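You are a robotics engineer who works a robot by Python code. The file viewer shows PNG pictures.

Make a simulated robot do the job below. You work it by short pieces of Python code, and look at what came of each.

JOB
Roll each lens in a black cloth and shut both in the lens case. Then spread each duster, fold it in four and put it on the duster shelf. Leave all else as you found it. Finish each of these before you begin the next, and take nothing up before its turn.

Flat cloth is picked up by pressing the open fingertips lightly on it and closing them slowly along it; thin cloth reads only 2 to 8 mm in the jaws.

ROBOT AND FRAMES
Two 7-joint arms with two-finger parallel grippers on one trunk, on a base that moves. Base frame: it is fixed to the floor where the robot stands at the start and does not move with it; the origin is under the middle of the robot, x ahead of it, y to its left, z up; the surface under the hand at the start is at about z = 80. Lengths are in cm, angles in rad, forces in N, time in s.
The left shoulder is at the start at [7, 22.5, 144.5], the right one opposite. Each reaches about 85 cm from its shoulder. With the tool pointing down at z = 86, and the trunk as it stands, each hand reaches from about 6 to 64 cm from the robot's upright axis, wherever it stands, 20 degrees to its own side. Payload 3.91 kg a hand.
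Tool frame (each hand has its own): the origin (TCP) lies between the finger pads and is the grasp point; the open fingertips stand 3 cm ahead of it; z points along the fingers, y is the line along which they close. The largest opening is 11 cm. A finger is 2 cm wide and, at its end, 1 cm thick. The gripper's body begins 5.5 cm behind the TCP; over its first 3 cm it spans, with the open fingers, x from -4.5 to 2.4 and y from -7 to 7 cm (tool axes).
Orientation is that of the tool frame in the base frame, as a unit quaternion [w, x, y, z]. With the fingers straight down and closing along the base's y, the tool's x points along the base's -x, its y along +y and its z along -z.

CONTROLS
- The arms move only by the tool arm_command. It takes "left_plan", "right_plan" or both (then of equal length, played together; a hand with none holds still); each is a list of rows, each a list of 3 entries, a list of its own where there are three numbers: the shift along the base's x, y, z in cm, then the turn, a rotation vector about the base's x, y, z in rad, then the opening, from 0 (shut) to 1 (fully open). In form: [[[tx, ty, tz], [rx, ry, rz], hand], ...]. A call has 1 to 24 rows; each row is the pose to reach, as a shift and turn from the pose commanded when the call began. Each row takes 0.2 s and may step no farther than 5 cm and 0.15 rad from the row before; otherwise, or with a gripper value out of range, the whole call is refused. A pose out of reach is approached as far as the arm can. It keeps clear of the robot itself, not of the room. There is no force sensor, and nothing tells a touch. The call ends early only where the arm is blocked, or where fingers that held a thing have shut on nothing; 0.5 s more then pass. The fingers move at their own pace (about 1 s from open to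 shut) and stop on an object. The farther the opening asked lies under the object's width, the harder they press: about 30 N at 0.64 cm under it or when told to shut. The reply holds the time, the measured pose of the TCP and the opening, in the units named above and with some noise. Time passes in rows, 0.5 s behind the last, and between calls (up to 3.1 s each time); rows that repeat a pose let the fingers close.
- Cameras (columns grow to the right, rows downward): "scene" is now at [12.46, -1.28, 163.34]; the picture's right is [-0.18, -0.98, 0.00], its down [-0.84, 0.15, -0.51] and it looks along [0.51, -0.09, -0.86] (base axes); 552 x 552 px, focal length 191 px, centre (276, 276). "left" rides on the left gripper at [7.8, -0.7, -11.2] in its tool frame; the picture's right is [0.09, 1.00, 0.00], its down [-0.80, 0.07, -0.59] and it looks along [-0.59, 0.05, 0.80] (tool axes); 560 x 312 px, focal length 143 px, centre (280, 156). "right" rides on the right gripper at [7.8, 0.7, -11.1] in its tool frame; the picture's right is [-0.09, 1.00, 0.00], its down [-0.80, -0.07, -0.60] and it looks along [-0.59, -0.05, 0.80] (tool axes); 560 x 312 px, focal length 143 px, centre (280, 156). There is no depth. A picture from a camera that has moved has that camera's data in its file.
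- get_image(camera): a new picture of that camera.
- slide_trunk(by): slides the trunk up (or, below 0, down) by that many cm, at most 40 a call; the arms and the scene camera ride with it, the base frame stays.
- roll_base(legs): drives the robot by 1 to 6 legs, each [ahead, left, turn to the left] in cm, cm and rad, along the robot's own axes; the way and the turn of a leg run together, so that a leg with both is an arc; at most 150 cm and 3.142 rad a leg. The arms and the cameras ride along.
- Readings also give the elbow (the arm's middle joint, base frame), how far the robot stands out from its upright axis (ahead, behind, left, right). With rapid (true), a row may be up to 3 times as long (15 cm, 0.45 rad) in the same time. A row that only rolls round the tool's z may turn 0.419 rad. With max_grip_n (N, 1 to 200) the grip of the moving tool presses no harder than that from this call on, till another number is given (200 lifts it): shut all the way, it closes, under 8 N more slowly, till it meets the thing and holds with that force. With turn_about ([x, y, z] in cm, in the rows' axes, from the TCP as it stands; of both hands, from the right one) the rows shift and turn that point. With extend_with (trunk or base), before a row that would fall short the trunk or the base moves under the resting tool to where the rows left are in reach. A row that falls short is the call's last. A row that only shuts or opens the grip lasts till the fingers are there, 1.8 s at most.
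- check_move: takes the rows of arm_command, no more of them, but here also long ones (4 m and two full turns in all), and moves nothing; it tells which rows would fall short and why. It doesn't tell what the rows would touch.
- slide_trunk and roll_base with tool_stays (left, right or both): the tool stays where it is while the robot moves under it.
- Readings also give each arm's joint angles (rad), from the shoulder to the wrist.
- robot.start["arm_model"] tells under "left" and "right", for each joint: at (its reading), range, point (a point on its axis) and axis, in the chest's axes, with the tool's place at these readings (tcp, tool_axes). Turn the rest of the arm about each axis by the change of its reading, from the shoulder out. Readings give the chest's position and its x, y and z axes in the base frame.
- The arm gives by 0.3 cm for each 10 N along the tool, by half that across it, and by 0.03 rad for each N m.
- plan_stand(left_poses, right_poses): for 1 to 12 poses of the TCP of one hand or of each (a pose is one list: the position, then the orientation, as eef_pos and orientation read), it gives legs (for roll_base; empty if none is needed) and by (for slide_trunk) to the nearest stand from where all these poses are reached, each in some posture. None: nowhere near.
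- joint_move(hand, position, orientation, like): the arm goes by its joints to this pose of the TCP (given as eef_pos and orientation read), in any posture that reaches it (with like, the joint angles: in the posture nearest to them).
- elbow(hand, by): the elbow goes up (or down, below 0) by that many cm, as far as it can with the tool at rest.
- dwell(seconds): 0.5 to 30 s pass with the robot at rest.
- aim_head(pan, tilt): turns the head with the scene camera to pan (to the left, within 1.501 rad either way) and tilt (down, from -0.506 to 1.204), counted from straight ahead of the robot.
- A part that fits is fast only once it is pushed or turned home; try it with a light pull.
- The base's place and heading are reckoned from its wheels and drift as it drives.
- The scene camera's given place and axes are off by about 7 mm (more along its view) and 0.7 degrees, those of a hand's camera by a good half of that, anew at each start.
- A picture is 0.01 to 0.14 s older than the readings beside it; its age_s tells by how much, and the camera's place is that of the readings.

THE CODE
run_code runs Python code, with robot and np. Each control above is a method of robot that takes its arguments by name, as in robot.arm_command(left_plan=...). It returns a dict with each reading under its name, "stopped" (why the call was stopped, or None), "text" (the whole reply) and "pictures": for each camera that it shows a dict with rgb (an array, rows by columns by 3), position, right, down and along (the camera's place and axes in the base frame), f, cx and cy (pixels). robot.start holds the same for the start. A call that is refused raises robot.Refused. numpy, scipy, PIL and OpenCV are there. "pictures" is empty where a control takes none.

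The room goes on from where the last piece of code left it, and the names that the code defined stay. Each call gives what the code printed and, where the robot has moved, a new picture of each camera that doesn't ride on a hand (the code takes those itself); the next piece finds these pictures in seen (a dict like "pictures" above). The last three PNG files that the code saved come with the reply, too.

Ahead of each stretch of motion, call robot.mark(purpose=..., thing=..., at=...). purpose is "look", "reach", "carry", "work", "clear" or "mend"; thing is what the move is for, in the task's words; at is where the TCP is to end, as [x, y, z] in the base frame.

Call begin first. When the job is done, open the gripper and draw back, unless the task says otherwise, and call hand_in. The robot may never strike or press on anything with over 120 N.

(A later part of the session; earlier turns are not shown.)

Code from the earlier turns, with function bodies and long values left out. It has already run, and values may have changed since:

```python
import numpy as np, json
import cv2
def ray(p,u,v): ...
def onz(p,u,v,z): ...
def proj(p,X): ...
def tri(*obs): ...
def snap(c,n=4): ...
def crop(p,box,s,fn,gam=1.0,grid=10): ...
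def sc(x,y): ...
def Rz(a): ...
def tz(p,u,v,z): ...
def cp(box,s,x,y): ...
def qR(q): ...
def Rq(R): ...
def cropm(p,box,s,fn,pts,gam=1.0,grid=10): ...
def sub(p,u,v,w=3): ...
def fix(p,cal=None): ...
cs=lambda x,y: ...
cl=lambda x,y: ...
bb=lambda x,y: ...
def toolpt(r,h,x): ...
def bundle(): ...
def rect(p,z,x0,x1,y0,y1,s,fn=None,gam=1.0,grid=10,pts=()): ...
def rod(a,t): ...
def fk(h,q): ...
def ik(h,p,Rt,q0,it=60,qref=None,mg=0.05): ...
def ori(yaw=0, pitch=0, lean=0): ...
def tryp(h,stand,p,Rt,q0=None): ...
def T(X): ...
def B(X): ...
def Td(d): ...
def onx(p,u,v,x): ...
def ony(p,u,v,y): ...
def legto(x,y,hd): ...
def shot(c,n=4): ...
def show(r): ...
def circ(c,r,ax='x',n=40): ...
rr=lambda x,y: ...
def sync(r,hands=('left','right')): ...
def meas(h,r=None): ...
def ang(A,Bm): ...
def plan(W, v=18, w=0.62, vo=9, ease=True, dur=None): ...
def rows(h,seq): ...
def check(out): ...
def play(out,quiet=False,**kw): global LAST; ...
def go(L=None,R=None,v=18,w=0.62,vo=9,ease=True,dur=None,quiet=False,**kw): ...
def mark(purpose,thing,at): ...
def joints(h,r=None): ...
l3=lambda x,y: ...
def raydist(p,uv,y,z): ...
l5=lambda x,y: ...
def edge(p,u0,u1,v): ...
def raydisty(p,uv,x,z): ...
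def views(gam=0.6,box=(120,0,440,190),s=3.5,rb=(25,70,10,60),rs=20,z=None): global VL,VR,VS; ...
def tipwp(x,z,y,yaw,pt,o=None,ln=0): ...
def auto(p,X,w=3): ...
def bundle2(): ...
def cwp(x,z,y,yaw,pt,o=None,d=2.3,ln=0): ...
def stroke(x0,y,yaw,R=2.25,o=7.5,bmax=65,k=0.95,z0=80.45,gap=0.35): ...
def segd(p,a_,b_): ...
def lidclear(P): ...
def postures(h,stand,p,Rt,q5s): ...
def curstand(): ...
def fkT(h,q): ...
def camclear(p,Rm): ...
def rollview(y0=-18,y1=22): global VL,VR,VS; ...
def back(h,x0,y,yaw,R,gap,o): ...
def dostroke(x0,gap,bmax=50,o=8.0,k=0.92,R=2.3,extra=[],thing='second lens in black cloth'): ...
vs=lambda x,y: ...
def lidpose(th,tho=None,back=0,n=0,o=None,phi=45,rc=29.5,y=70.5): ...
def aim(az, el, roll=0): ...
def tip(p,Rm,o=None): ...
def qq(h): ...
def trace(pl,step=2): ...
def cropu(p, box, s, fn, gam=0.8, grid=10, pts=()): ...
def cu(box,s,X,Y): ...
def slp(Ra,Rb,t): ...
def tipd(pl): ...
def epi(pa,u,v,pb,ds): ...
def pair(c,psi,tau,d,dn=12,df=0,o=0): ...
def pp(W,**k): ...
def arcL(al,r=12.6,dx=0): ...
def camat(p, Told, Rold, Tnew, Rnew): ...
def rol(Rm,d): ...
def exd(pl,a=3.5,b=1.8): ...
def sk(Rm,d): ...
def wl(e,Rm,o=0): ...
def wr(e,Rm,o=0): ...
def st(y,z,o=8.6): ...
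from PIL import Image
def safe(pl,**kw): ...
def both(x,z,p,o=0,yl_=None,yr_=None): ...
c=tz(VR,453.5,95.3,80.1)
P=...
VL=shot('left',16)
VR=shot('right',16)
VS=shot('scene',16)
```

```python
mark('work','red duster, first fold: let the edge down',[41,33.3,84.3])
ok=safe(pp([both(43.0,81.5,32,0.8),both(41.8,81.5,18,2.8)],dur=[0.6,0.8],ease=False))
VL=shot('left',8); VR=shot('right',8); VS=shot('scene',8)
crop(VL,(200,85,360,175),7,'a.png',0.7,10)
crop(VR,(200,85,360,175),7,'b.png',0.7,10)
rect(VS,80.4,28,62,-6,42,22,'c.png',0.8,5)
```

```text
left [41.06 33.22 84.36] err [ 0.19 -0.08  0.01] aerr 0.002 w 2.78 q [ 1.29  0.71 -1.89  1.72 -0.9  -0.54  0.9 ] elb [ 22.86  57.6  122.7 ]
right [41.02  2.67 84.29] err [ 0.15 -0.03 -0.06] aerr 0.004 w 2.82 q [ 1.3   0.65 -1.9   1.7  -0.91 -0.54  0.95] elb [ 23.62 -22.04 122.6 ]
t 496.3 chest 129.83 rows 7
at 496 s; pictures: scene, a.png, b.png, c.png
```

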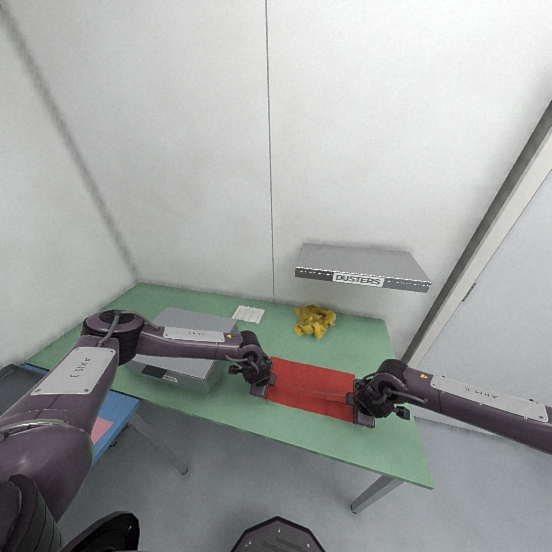

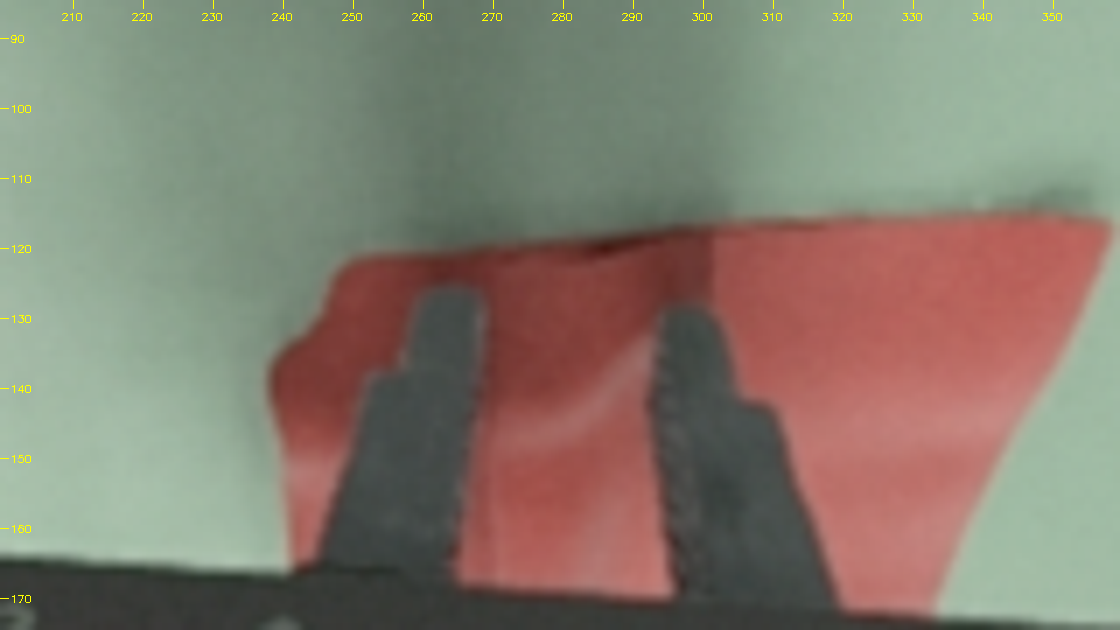

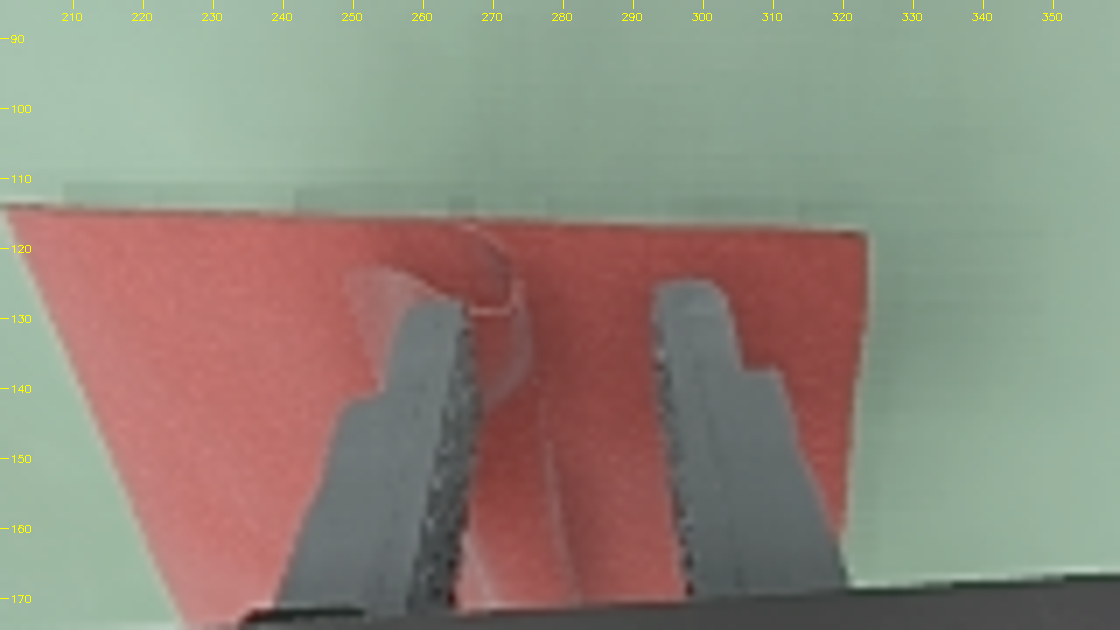

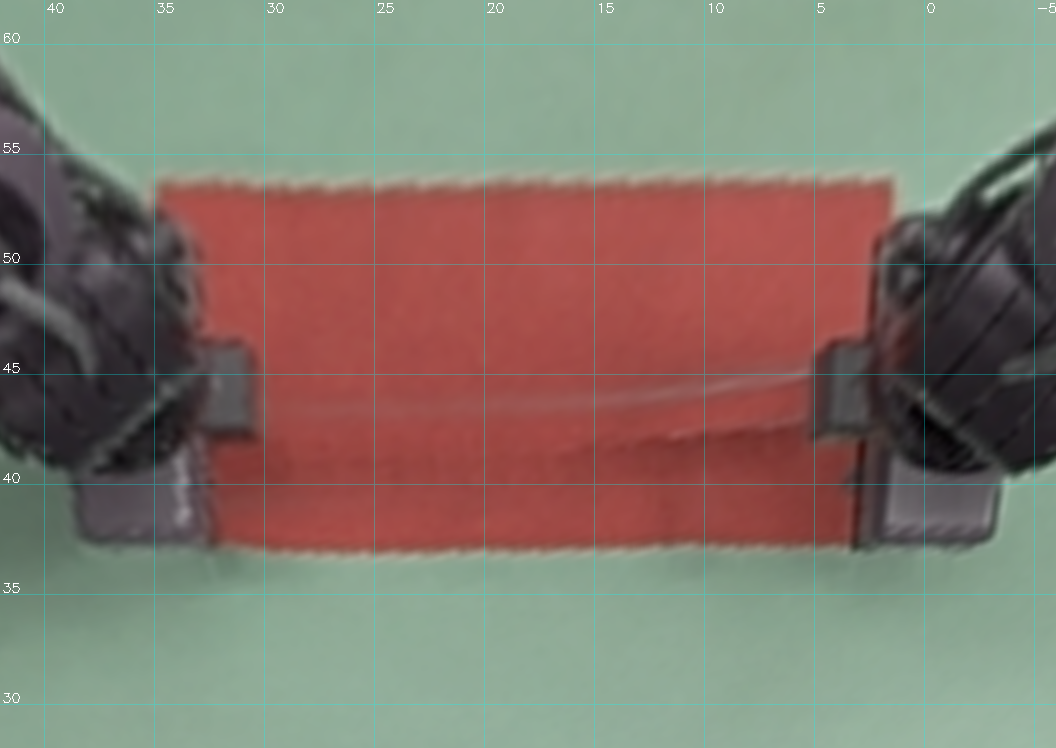

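```python
VL=shot('left',24); VR=shot('right',24); VS=shot('scene',24)
def enh(p,box,s,fn,lo=None,hi=None):
    x0,y0,x1,y1=box
    a=p['rgb'].astype(float)[y0:y1,x0:x1]
    g=a.mean(2)
    lo=np.percentile(g,3) if lo is None else lo;hi=np.percentile(g,75) if hi is None else hi
    b=np.clip((a-lo*0.75)/(hi*1.25-lo*0.75),0,1)*255
    q=dict(p);r=p['rgb'].astype(float).copy();r[y0:y1,x0:x1]=b;q['rgb']=r
    crop(q,box,s,fn,1.0,10)
enh(VL,(235,108,325,175),12,'a.png')
enh(VR,(235,108,325,175),12,'b.png')
enh(VS,(268,368,350,420),13,'c.png',50,110)
print([np.round(tz(VR,u,v,z),1) for u,v,z in [(249,123,80.6),(273,129,81),(282,170,80.4),(269,170,81)]])
print([np.round(tz(VL,u,v,z),1) for u,v,z in [(301,118,80.6),(268,165,80.4),(284,165,80.8)]])
```

```text
[array([46.2,  1.8, 80.6]), array([42.9,  2.2, 81. ]), array([42.6,  9. , 80.4]), array([44.4,  8.8, 81. ])]
[array([44.6, 34.9, 80.6]), array([40.8, 27.9, 80.4]), array([43.1, 27.8, 80.8])]
at 496 s; pictures: a.png, b.png, c.png
```

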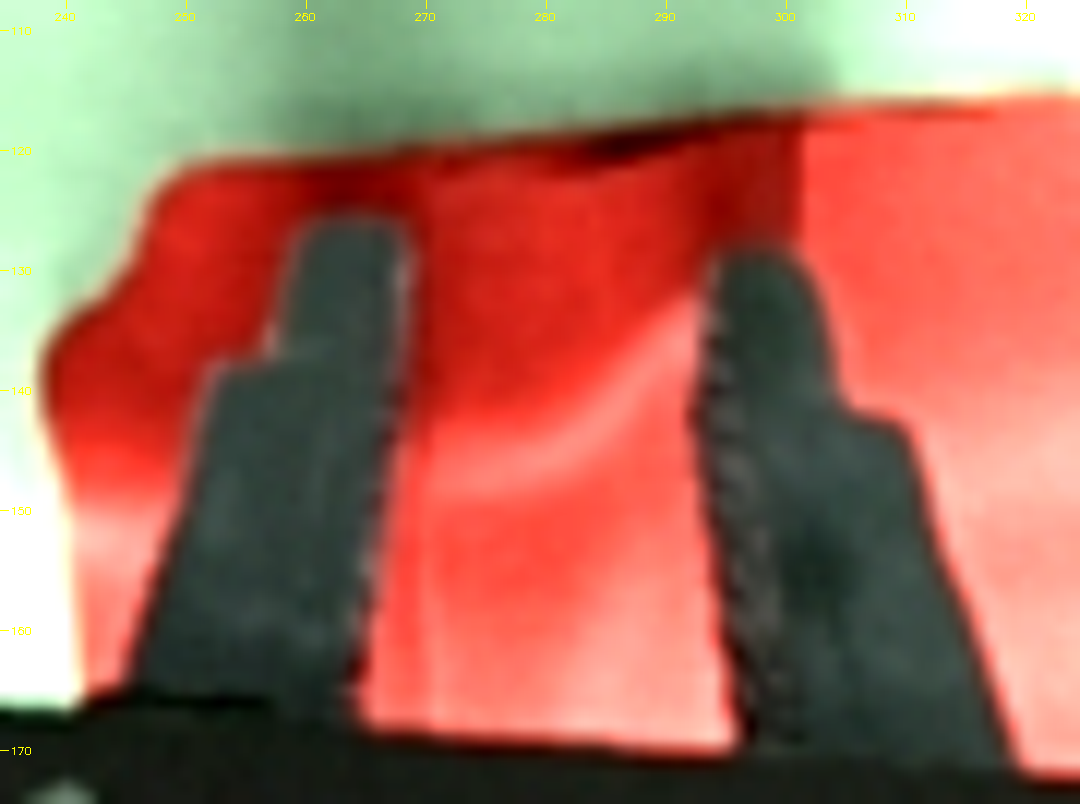

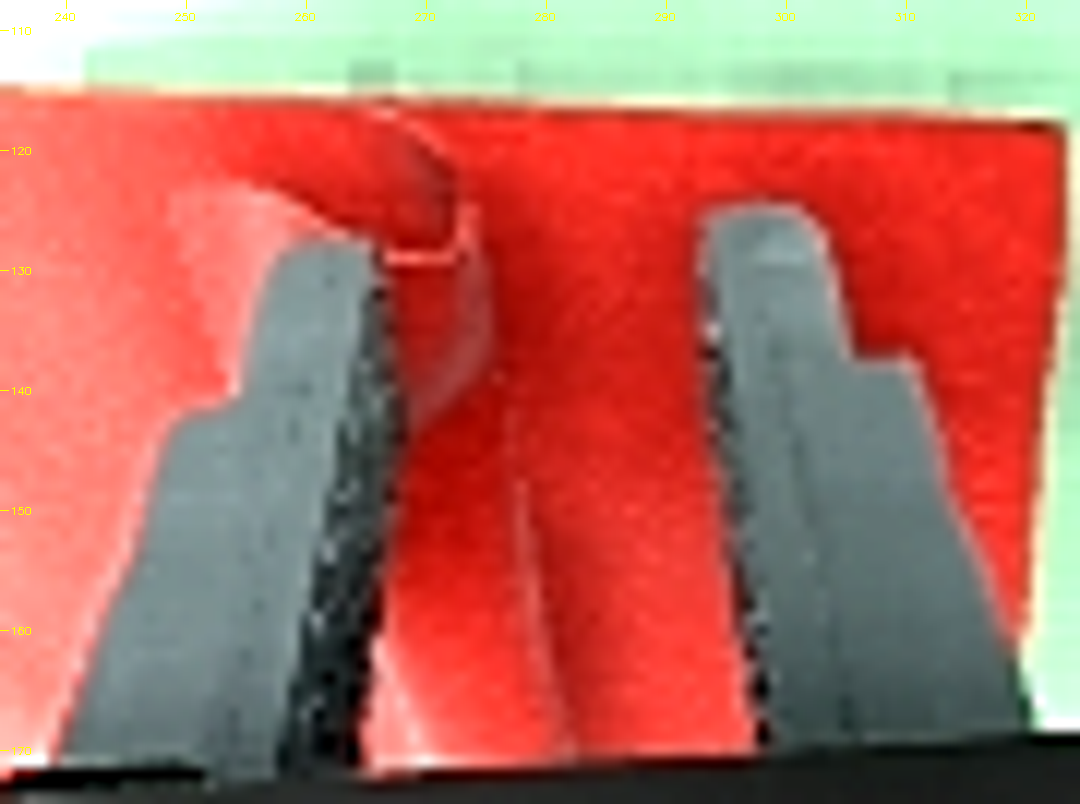

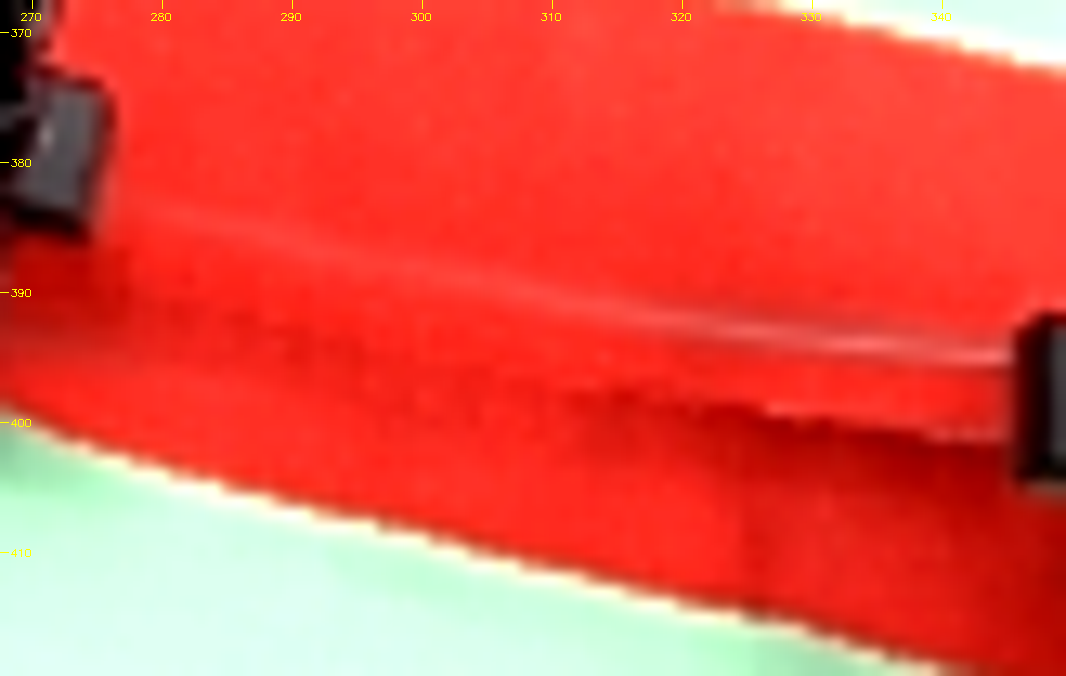

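```python
def bw(xl,xr,z,p,o,yl_,yr_):
    return tip((xl,yl_,z),ori(-90,p),o),tip((xr,yr_,z),ori(90,p),o)
mark('mend','red duster, brush the turned-back edge forward',[35.3,32.5,83.6])
W=[bw(42.6,43.6,82.3,8,4.2,33.0,3.0),bw(43.1,44.5,81.6,0,5.2,32.8,3.2),bw(43.1,44.5,80.62,-1,5.2,32.8,3.2),bw(39.3,40.2,80.62,-1,5.2,32.8,3.2),bw(35.3,35.6,80.62,-1,5.2,32.8,3.2)]
ok=safe(pp(W,v=[6,6,3,4,4]))
VL=shot('left',12); VR=shot('right',12); VS=shot('scene',12)
crop(VL,(240,95,400,175),7,'a.png',0.7,10)
crop(VR,(160,95,320,175),7,'b.png',0.7,10)
rect(VS,80.4,28,62,-6,42,22,'c.png',0.8,5)
```

```text
left [35.44 32.77 83.56] err [ 0.09 -0.03 -0.06] aerr 0.003 w 5.22 q [ 1.27  0.65 -1.83  1.65 -1.15 -0.27  0.98] elb [ 23.68  56.11 122.  ]
right [35.75  3.16 83.53] err [ 0.1  -0.04 -0.09] aerr 0.002 w 5.18 q [ 1.28  0.59 -1.84  1.62 -1.15 -0.25  1.01] elb [ 24.42 -20.45 121.9 ]
t 500.6 chest 129.92 rows 19
at 501 s; pictures: scene, a.png, b.png, c.png
```

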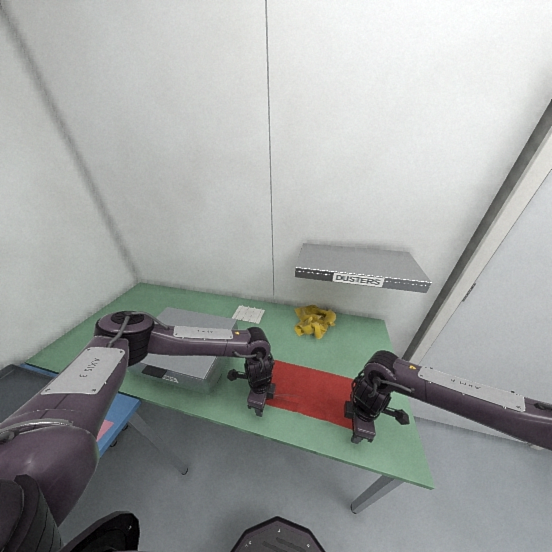

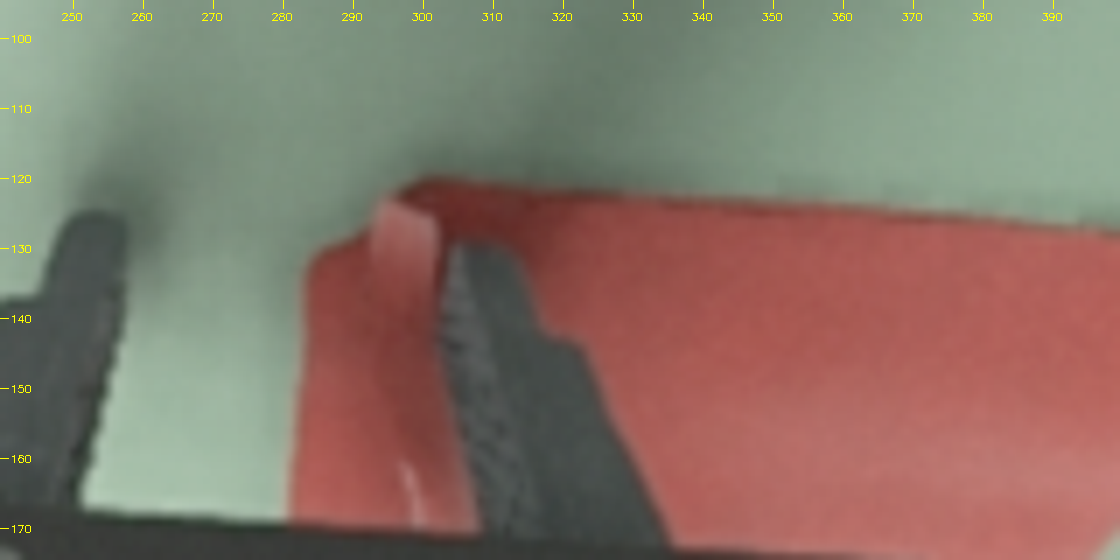

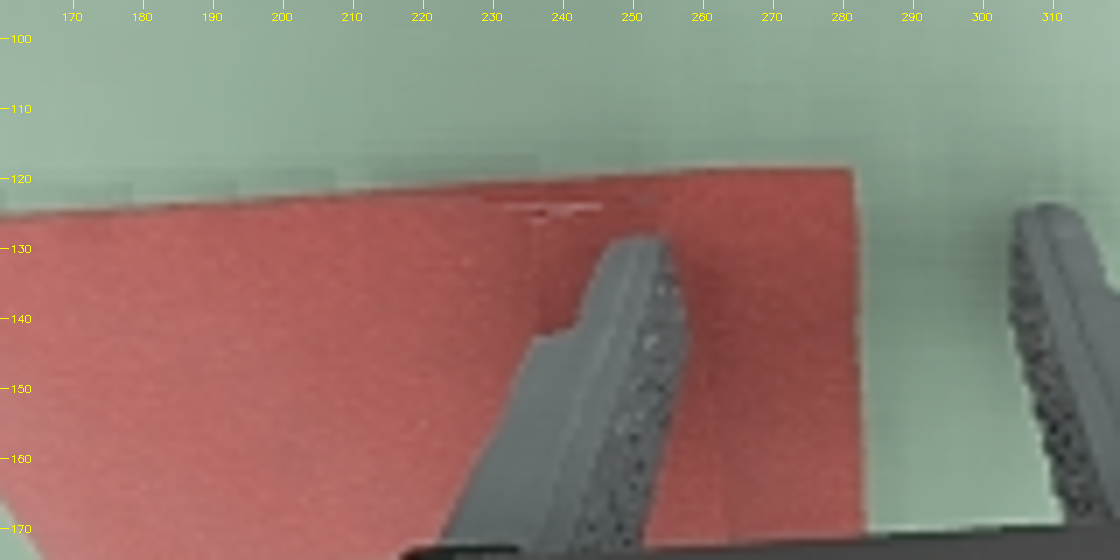

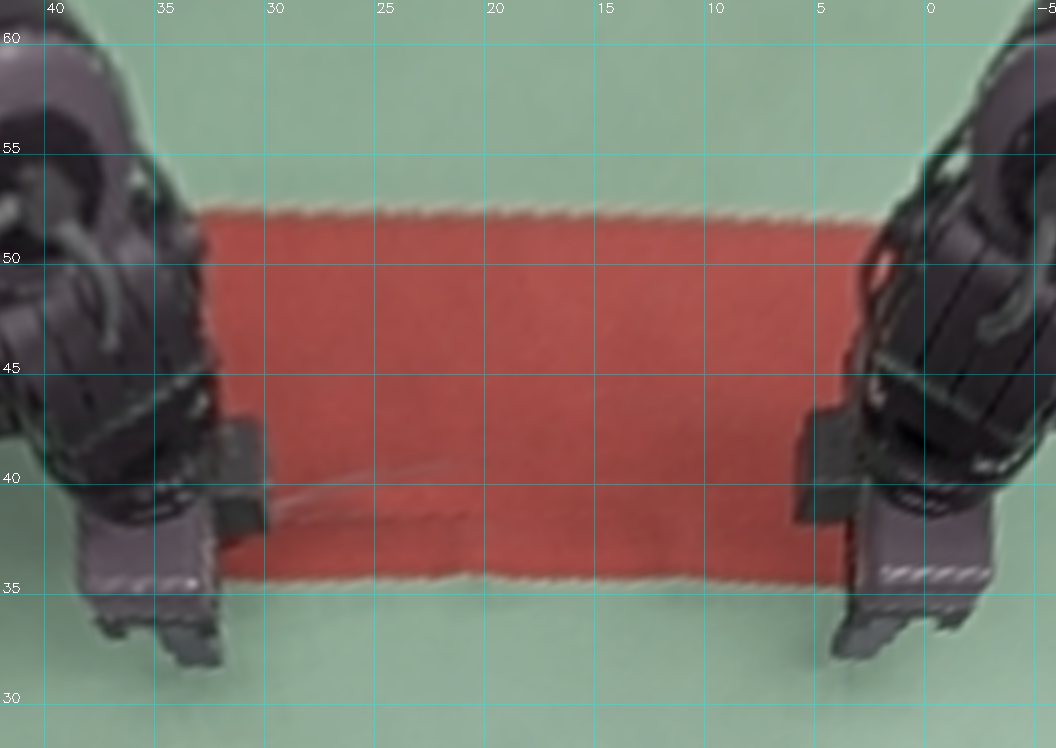

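```python
VL=shot('left',24); VR=shot('right',24); VS=shot('scene',24)
def gry(p,box,s,fn,sig=6,gain=5,ch=None):
    x0,y0,x1,y1=box
    a=p['rgb'].astype(np.float32);g=a.mean(2) if ch is None else a[...,ch]
    hp=g-cv2.GaussianBlur(g,(0,0),sig)
    b=np.clip(128+gain*hp,0,255)
    q=dict(p);q['rgb']=np.repeat(b[...,None],3,2)
    crop(q,box,s,fn,1.0,10)
gry(VL,(270,108,350,175),12,'a.png',5,7)
gry(VR,(205,108,295,175),12,'b.png',5,9)
gry(VS,(268,368,356,428),12,'c.png',3,14,0)
print([np.round(tz(VR,u,v,z),1) for u,v,z in [(281.5,118.5,80.1),(283,170,80.1),(236,126,80.4),(262,160,80.4),(228,123.5,80.4)]])
print([np.round(tz(VL,u,v,z),1) for u,v,z in [(283.5,132,80.1),(281,168,80.1),(293,124,81),(302,127,81),(298,165,80.8)]])
```

```text
[array([35.4,  1.5, 80.1]), array([35.8,  8.9, 80.1]), array([40.4,  1.8, 80.4]), array([38.3,  6.6, 80.4]), array([41.1,  1.4, 80.4])]
[array([35.6, 33. , 80.1]), array([35.9, 27.2, 80.1]), array([36.5, 34.5, 81. ]), array([37.6, 34.2, 81. ]), array([38.1, 28.6, 80.8])]
at 501 s; pictures: a.png, b.png, c.png
```

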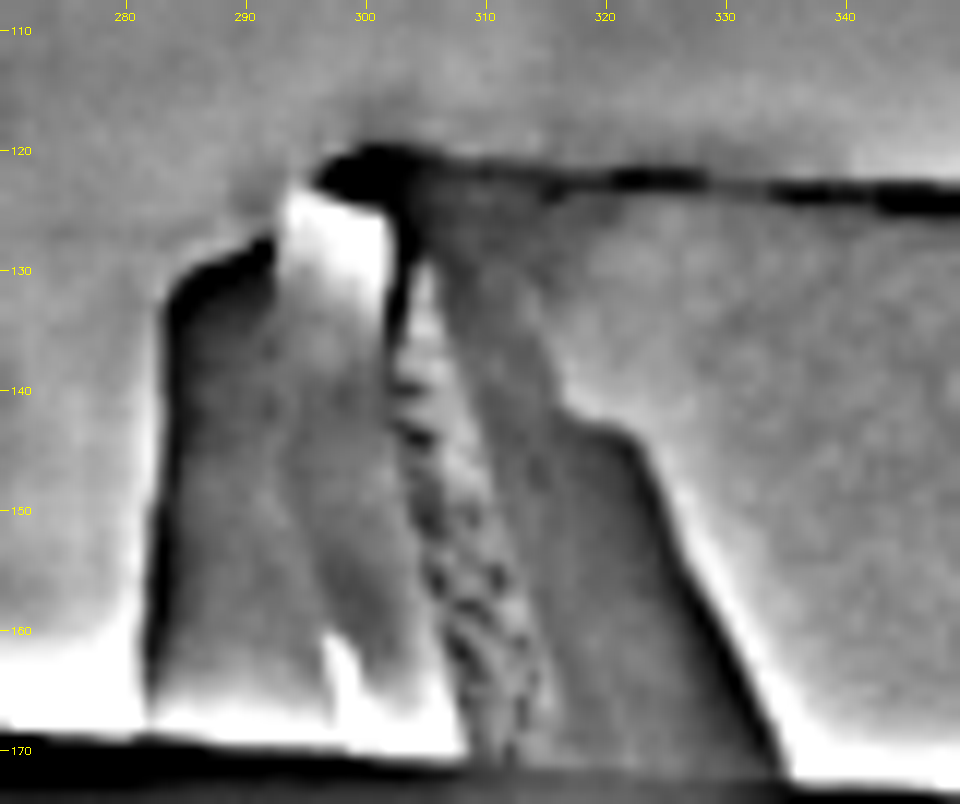

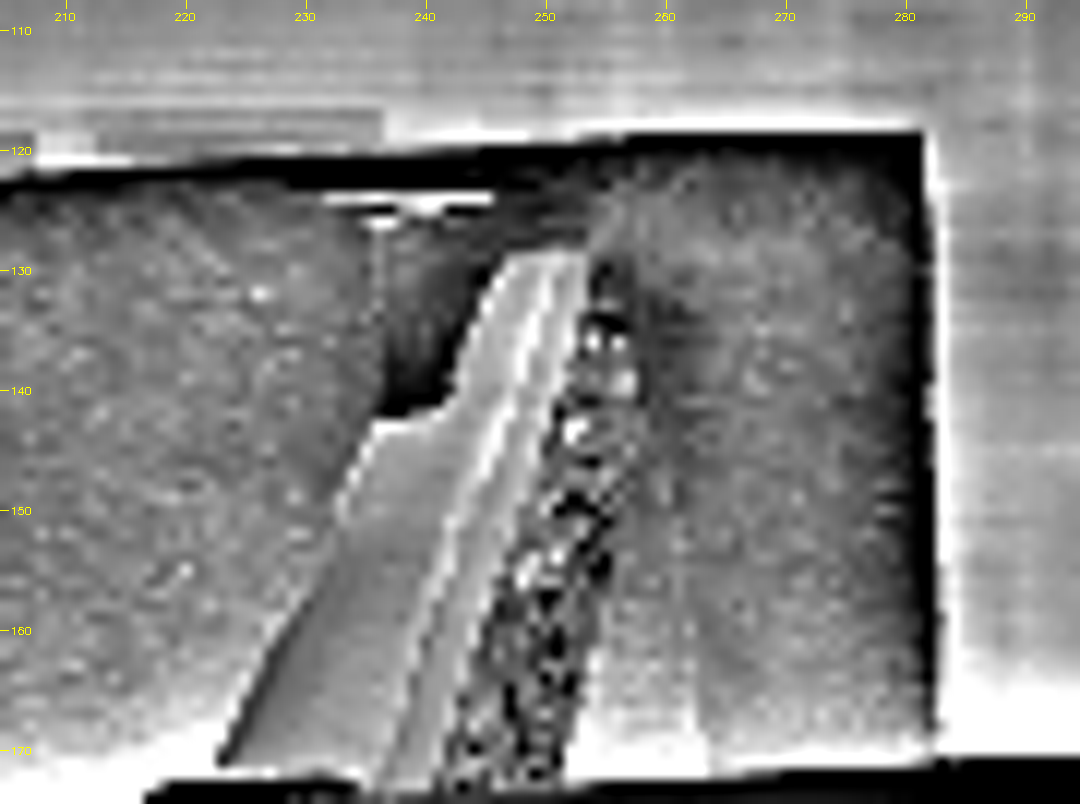

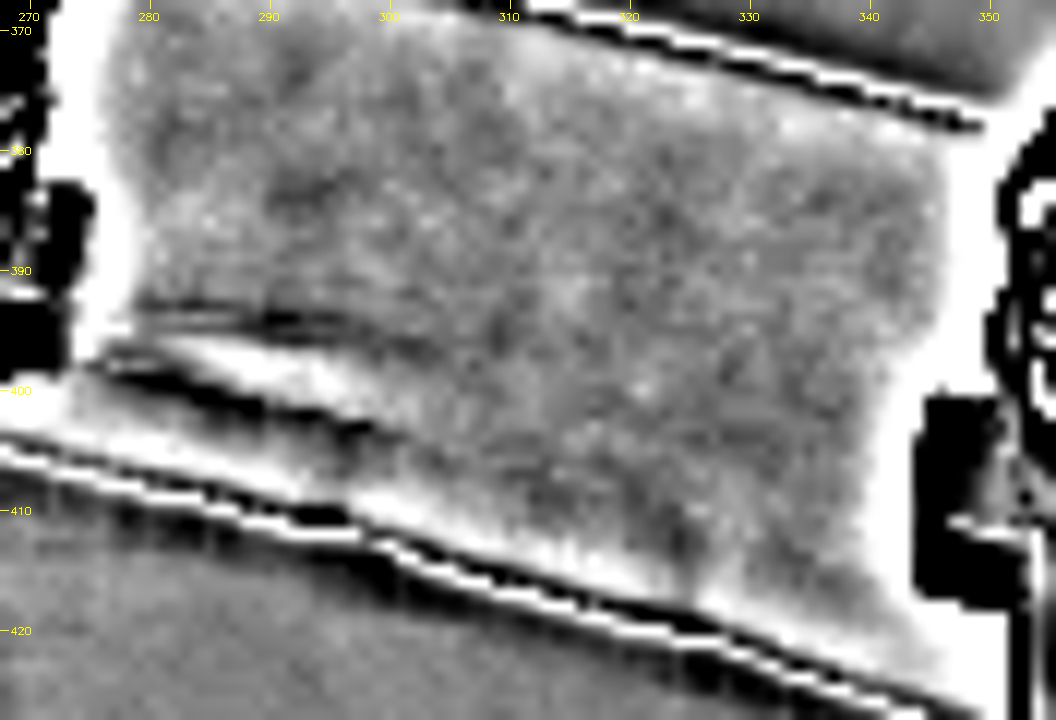

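```python
for yy in (34.3,34.8): print([np.round(ony(VL,u,v,yy),1) for u,v in [(293,123.5),(302,126),(304,121),(320,122.5)]])
mark('mend','red duster, right corner of the turned-back edge',[38.6,2.9,85])
ok=safe(plan({'right':[tip((35.4,3.2,82.3),ori(90,-1),5.2),tip((38.6,2.7,82.7),ori(90,-1),5.2)]},v=6))
VR=shot('right',16)
crop(VR,(215,100,315,175),11,'a.png',0.7,10)
gry(VR,(215,100,315,175),11,'b.png',5,9)
```

```text
[array([36.6, 34.3, 80.4]), array([37.6, 34.3, 80.9]), array([38. , 34.3, 79.4]), array([39.9, 34.3, 79.4])]
[array([36.4, 34.8, 81.6]), array([37.4, 34.8, 82. ]), array([37.7, 34.8, 80.7]), array([39.5, 34.8, 80.7])]
right [38.8   2.69 85.67] err [ 0.15 -0.01 -0.03] aerr 0.004 w 5.18 q [ 1.32  0.57 -1.81  1.55 -1.2  -0.19  0.96] elb [ 24.88 -20.02 123.  ]
t 502.3 chest 129.92 rows 7
at 502 s; pictures: scene, a.png, b.png
```

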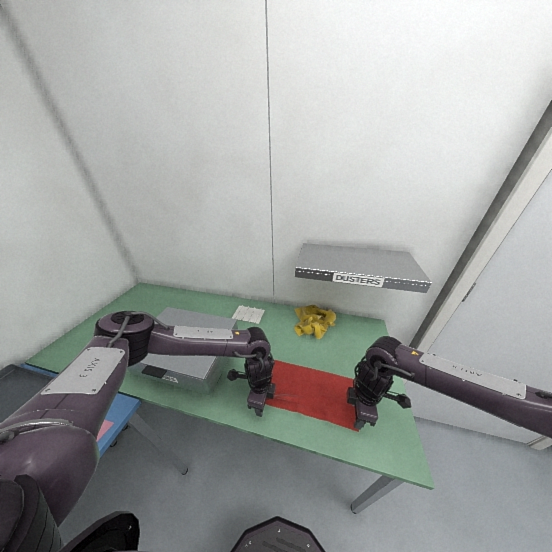

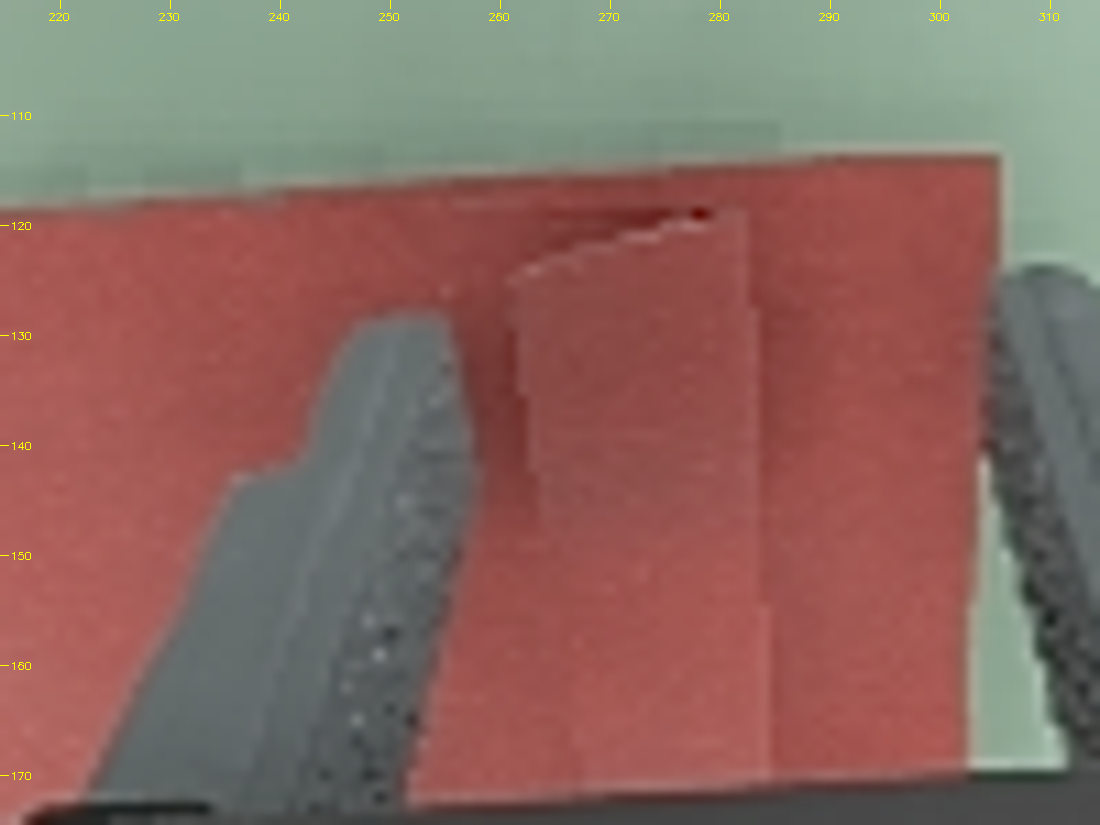

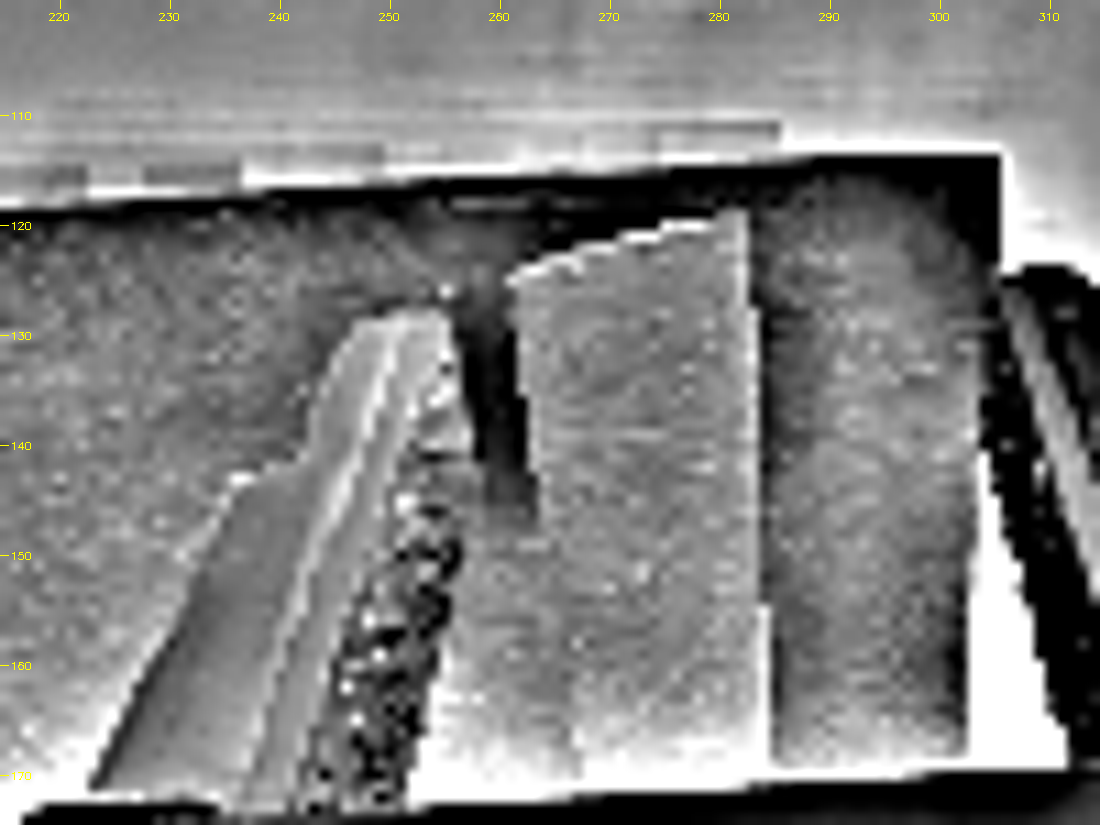

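```python
print([np.round(ony(VR,u,v,1.5),1) for u,v in [(261,125),(282,118.5)]])
Rr=ori(90,0);Rl=ori(-90,0)
mark('mend','red duster, pinch the two top corners',[38.1,2.7,84.3])
pl=plan({'right':[tip((38.85,2.7,80.7),Rr,5.2),tip((38.35,2.7,80.75),Rr,5.2),tip((38.0,2.7,81.35),Rr,4.6),tip((37.4,2.7,81.4),Rr,2.0),tip((38.1,2.7,81.4),Rr,0),tip((38.1,2.7,81.4),Rr,0)],
         'left':[tip((35.3,32.8,80.62),Rl,5.2),tip((35.5,32.8,80.62),Rl,4.8),tip((35.9,32.8,80.65),Rl,4.0),tip((37.0,32.8,80.75),Rl,1.8),tip((37.8,32.8,81.2),Rl,0),tip((37.8,32.8,81.2),Rl,0)]},dur=[0.8,0.4,0.6,1.2,1.0,0.6],ease=False)
safe(pl)
VL=shot('left',12); VR=shot('right',12); VS=shot('scene',12)
crop(VL,(235,100,335,175),11,'a.png',0.7,10)
crop(VR,(225,100,325,175),11,'b.png',0.7,10)
rect(VS,80.4,28,62,-6,42,22,'c.png',0.8,5)
```

```text
[array([40.8,  1.5, 82.4]), array([38.4,  1.5, 81.1])]
right [38.22  2.7  84.34] err [ 0.12 -0.   -0.06] aerr 0.004 w 0.19 q [ 1.3   0.57 -1.83  1.56 -1.15 -0.22  0.96] elb [ 24.7 -20.1 122.5]
left [37.96 32.78 84.16] err [ 0.16 -0.02 -0.04] aerr 0.002 w 0.19 q [ 1.28  0.62 -1.82  1.58 -1.16 -0.24  0.95] elb [ 24.24  55.38 122.3 ]
t 507.7 chest 129.95 rows 23
at 508 s; pictures: scene, a.png, b.png, c.png
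```

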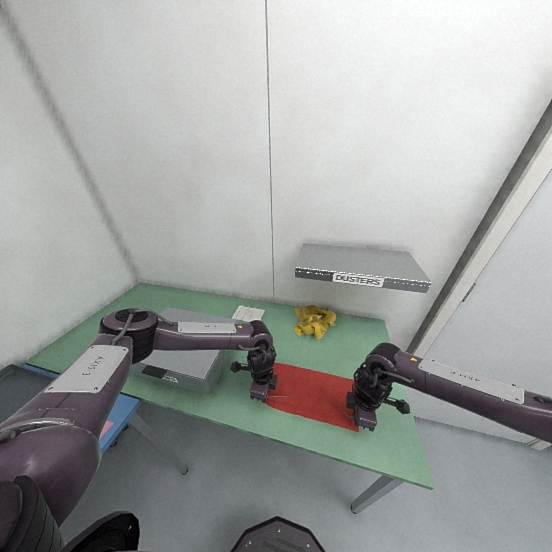

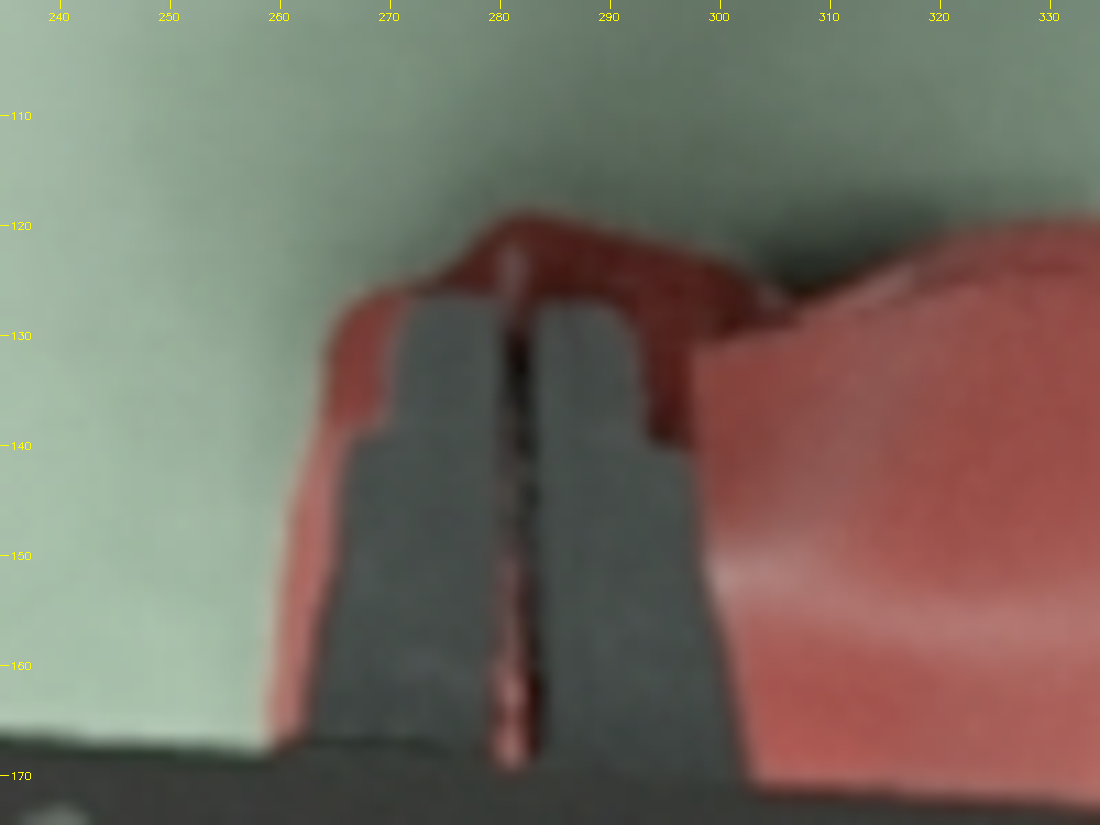

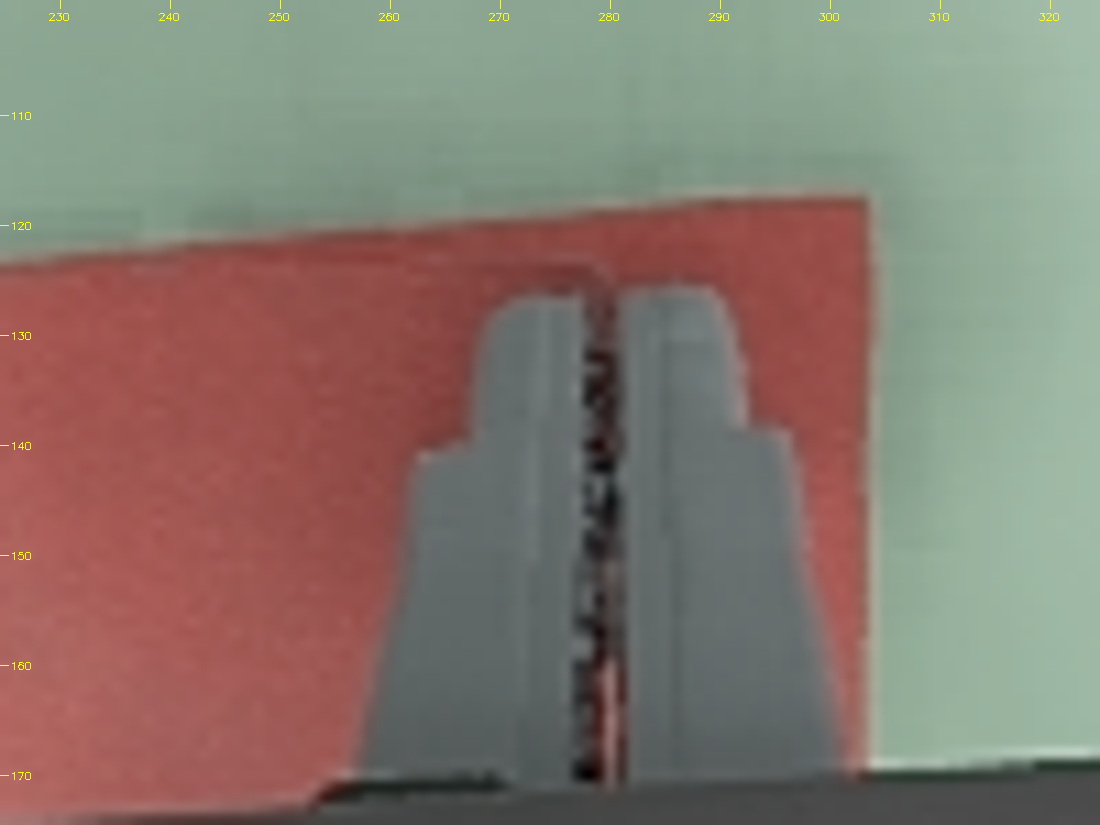

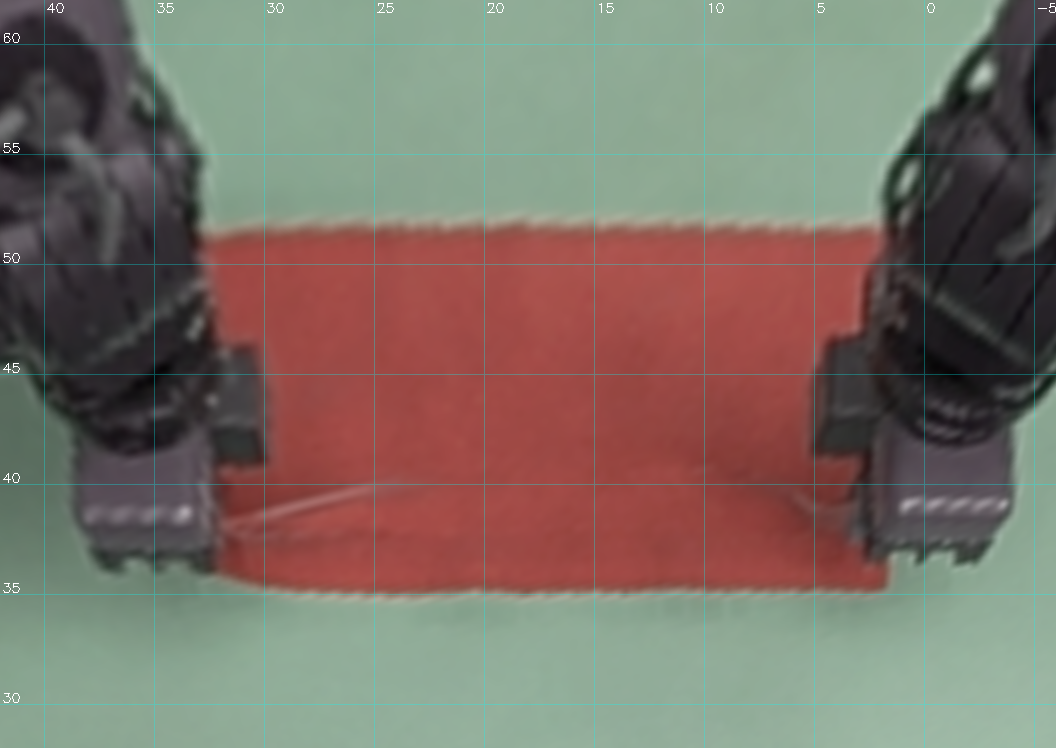

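```python
crop(VL,(255,108,335,160),14,'a.png',0.4,10)
mark('mend','red duster, pull the top edge open',[38.5,33,88])
W=[bw(39.0,39.3,83.2,10,0,32.9,2.6),bw(39.6,40.0,85.3,25,0,33.0,2.5)]
ok=safe(pp(W,v=5))
VL=shot('left',12); VR=shot('right',12); VS=shot('scene',12)
a=VL['rgb'][90:180,200:360];b=VR['rgb'][90:180,200:360]
im=np.vstack([a,b]);im=((im/255.)**0.65*255).astype(np.uint8)
Image.fromarray(im).resize((160*6,180*6),Image.BICUBIC).save('b.png')
rect(VS,80.4,28,62,-6,42,22,'c.png',0.8,5)
```

```text
left [38.45 32.96 87.98] err [ 0.12 -0.04 -0.04] aerr 0.003 w 0.19 q [ 1.32  0.81 -1.89  1.94 -0.89 -0.72  0.96] elb [ 21.13  59.88 123.8 ]
right [38.85  2.52 88.02] err [0.12 0.02 0.  ] aerr 0.004 w 0.19 q [ 1.32  0.75 -1.89  1.91 -0.92 -0.71  0.99] elb [ 21.91 -24.51 123.6 ]
t 509.5 chest 129.91 rows 7
at 510 s; pictures: scene, a.png, b.png, c.png
```

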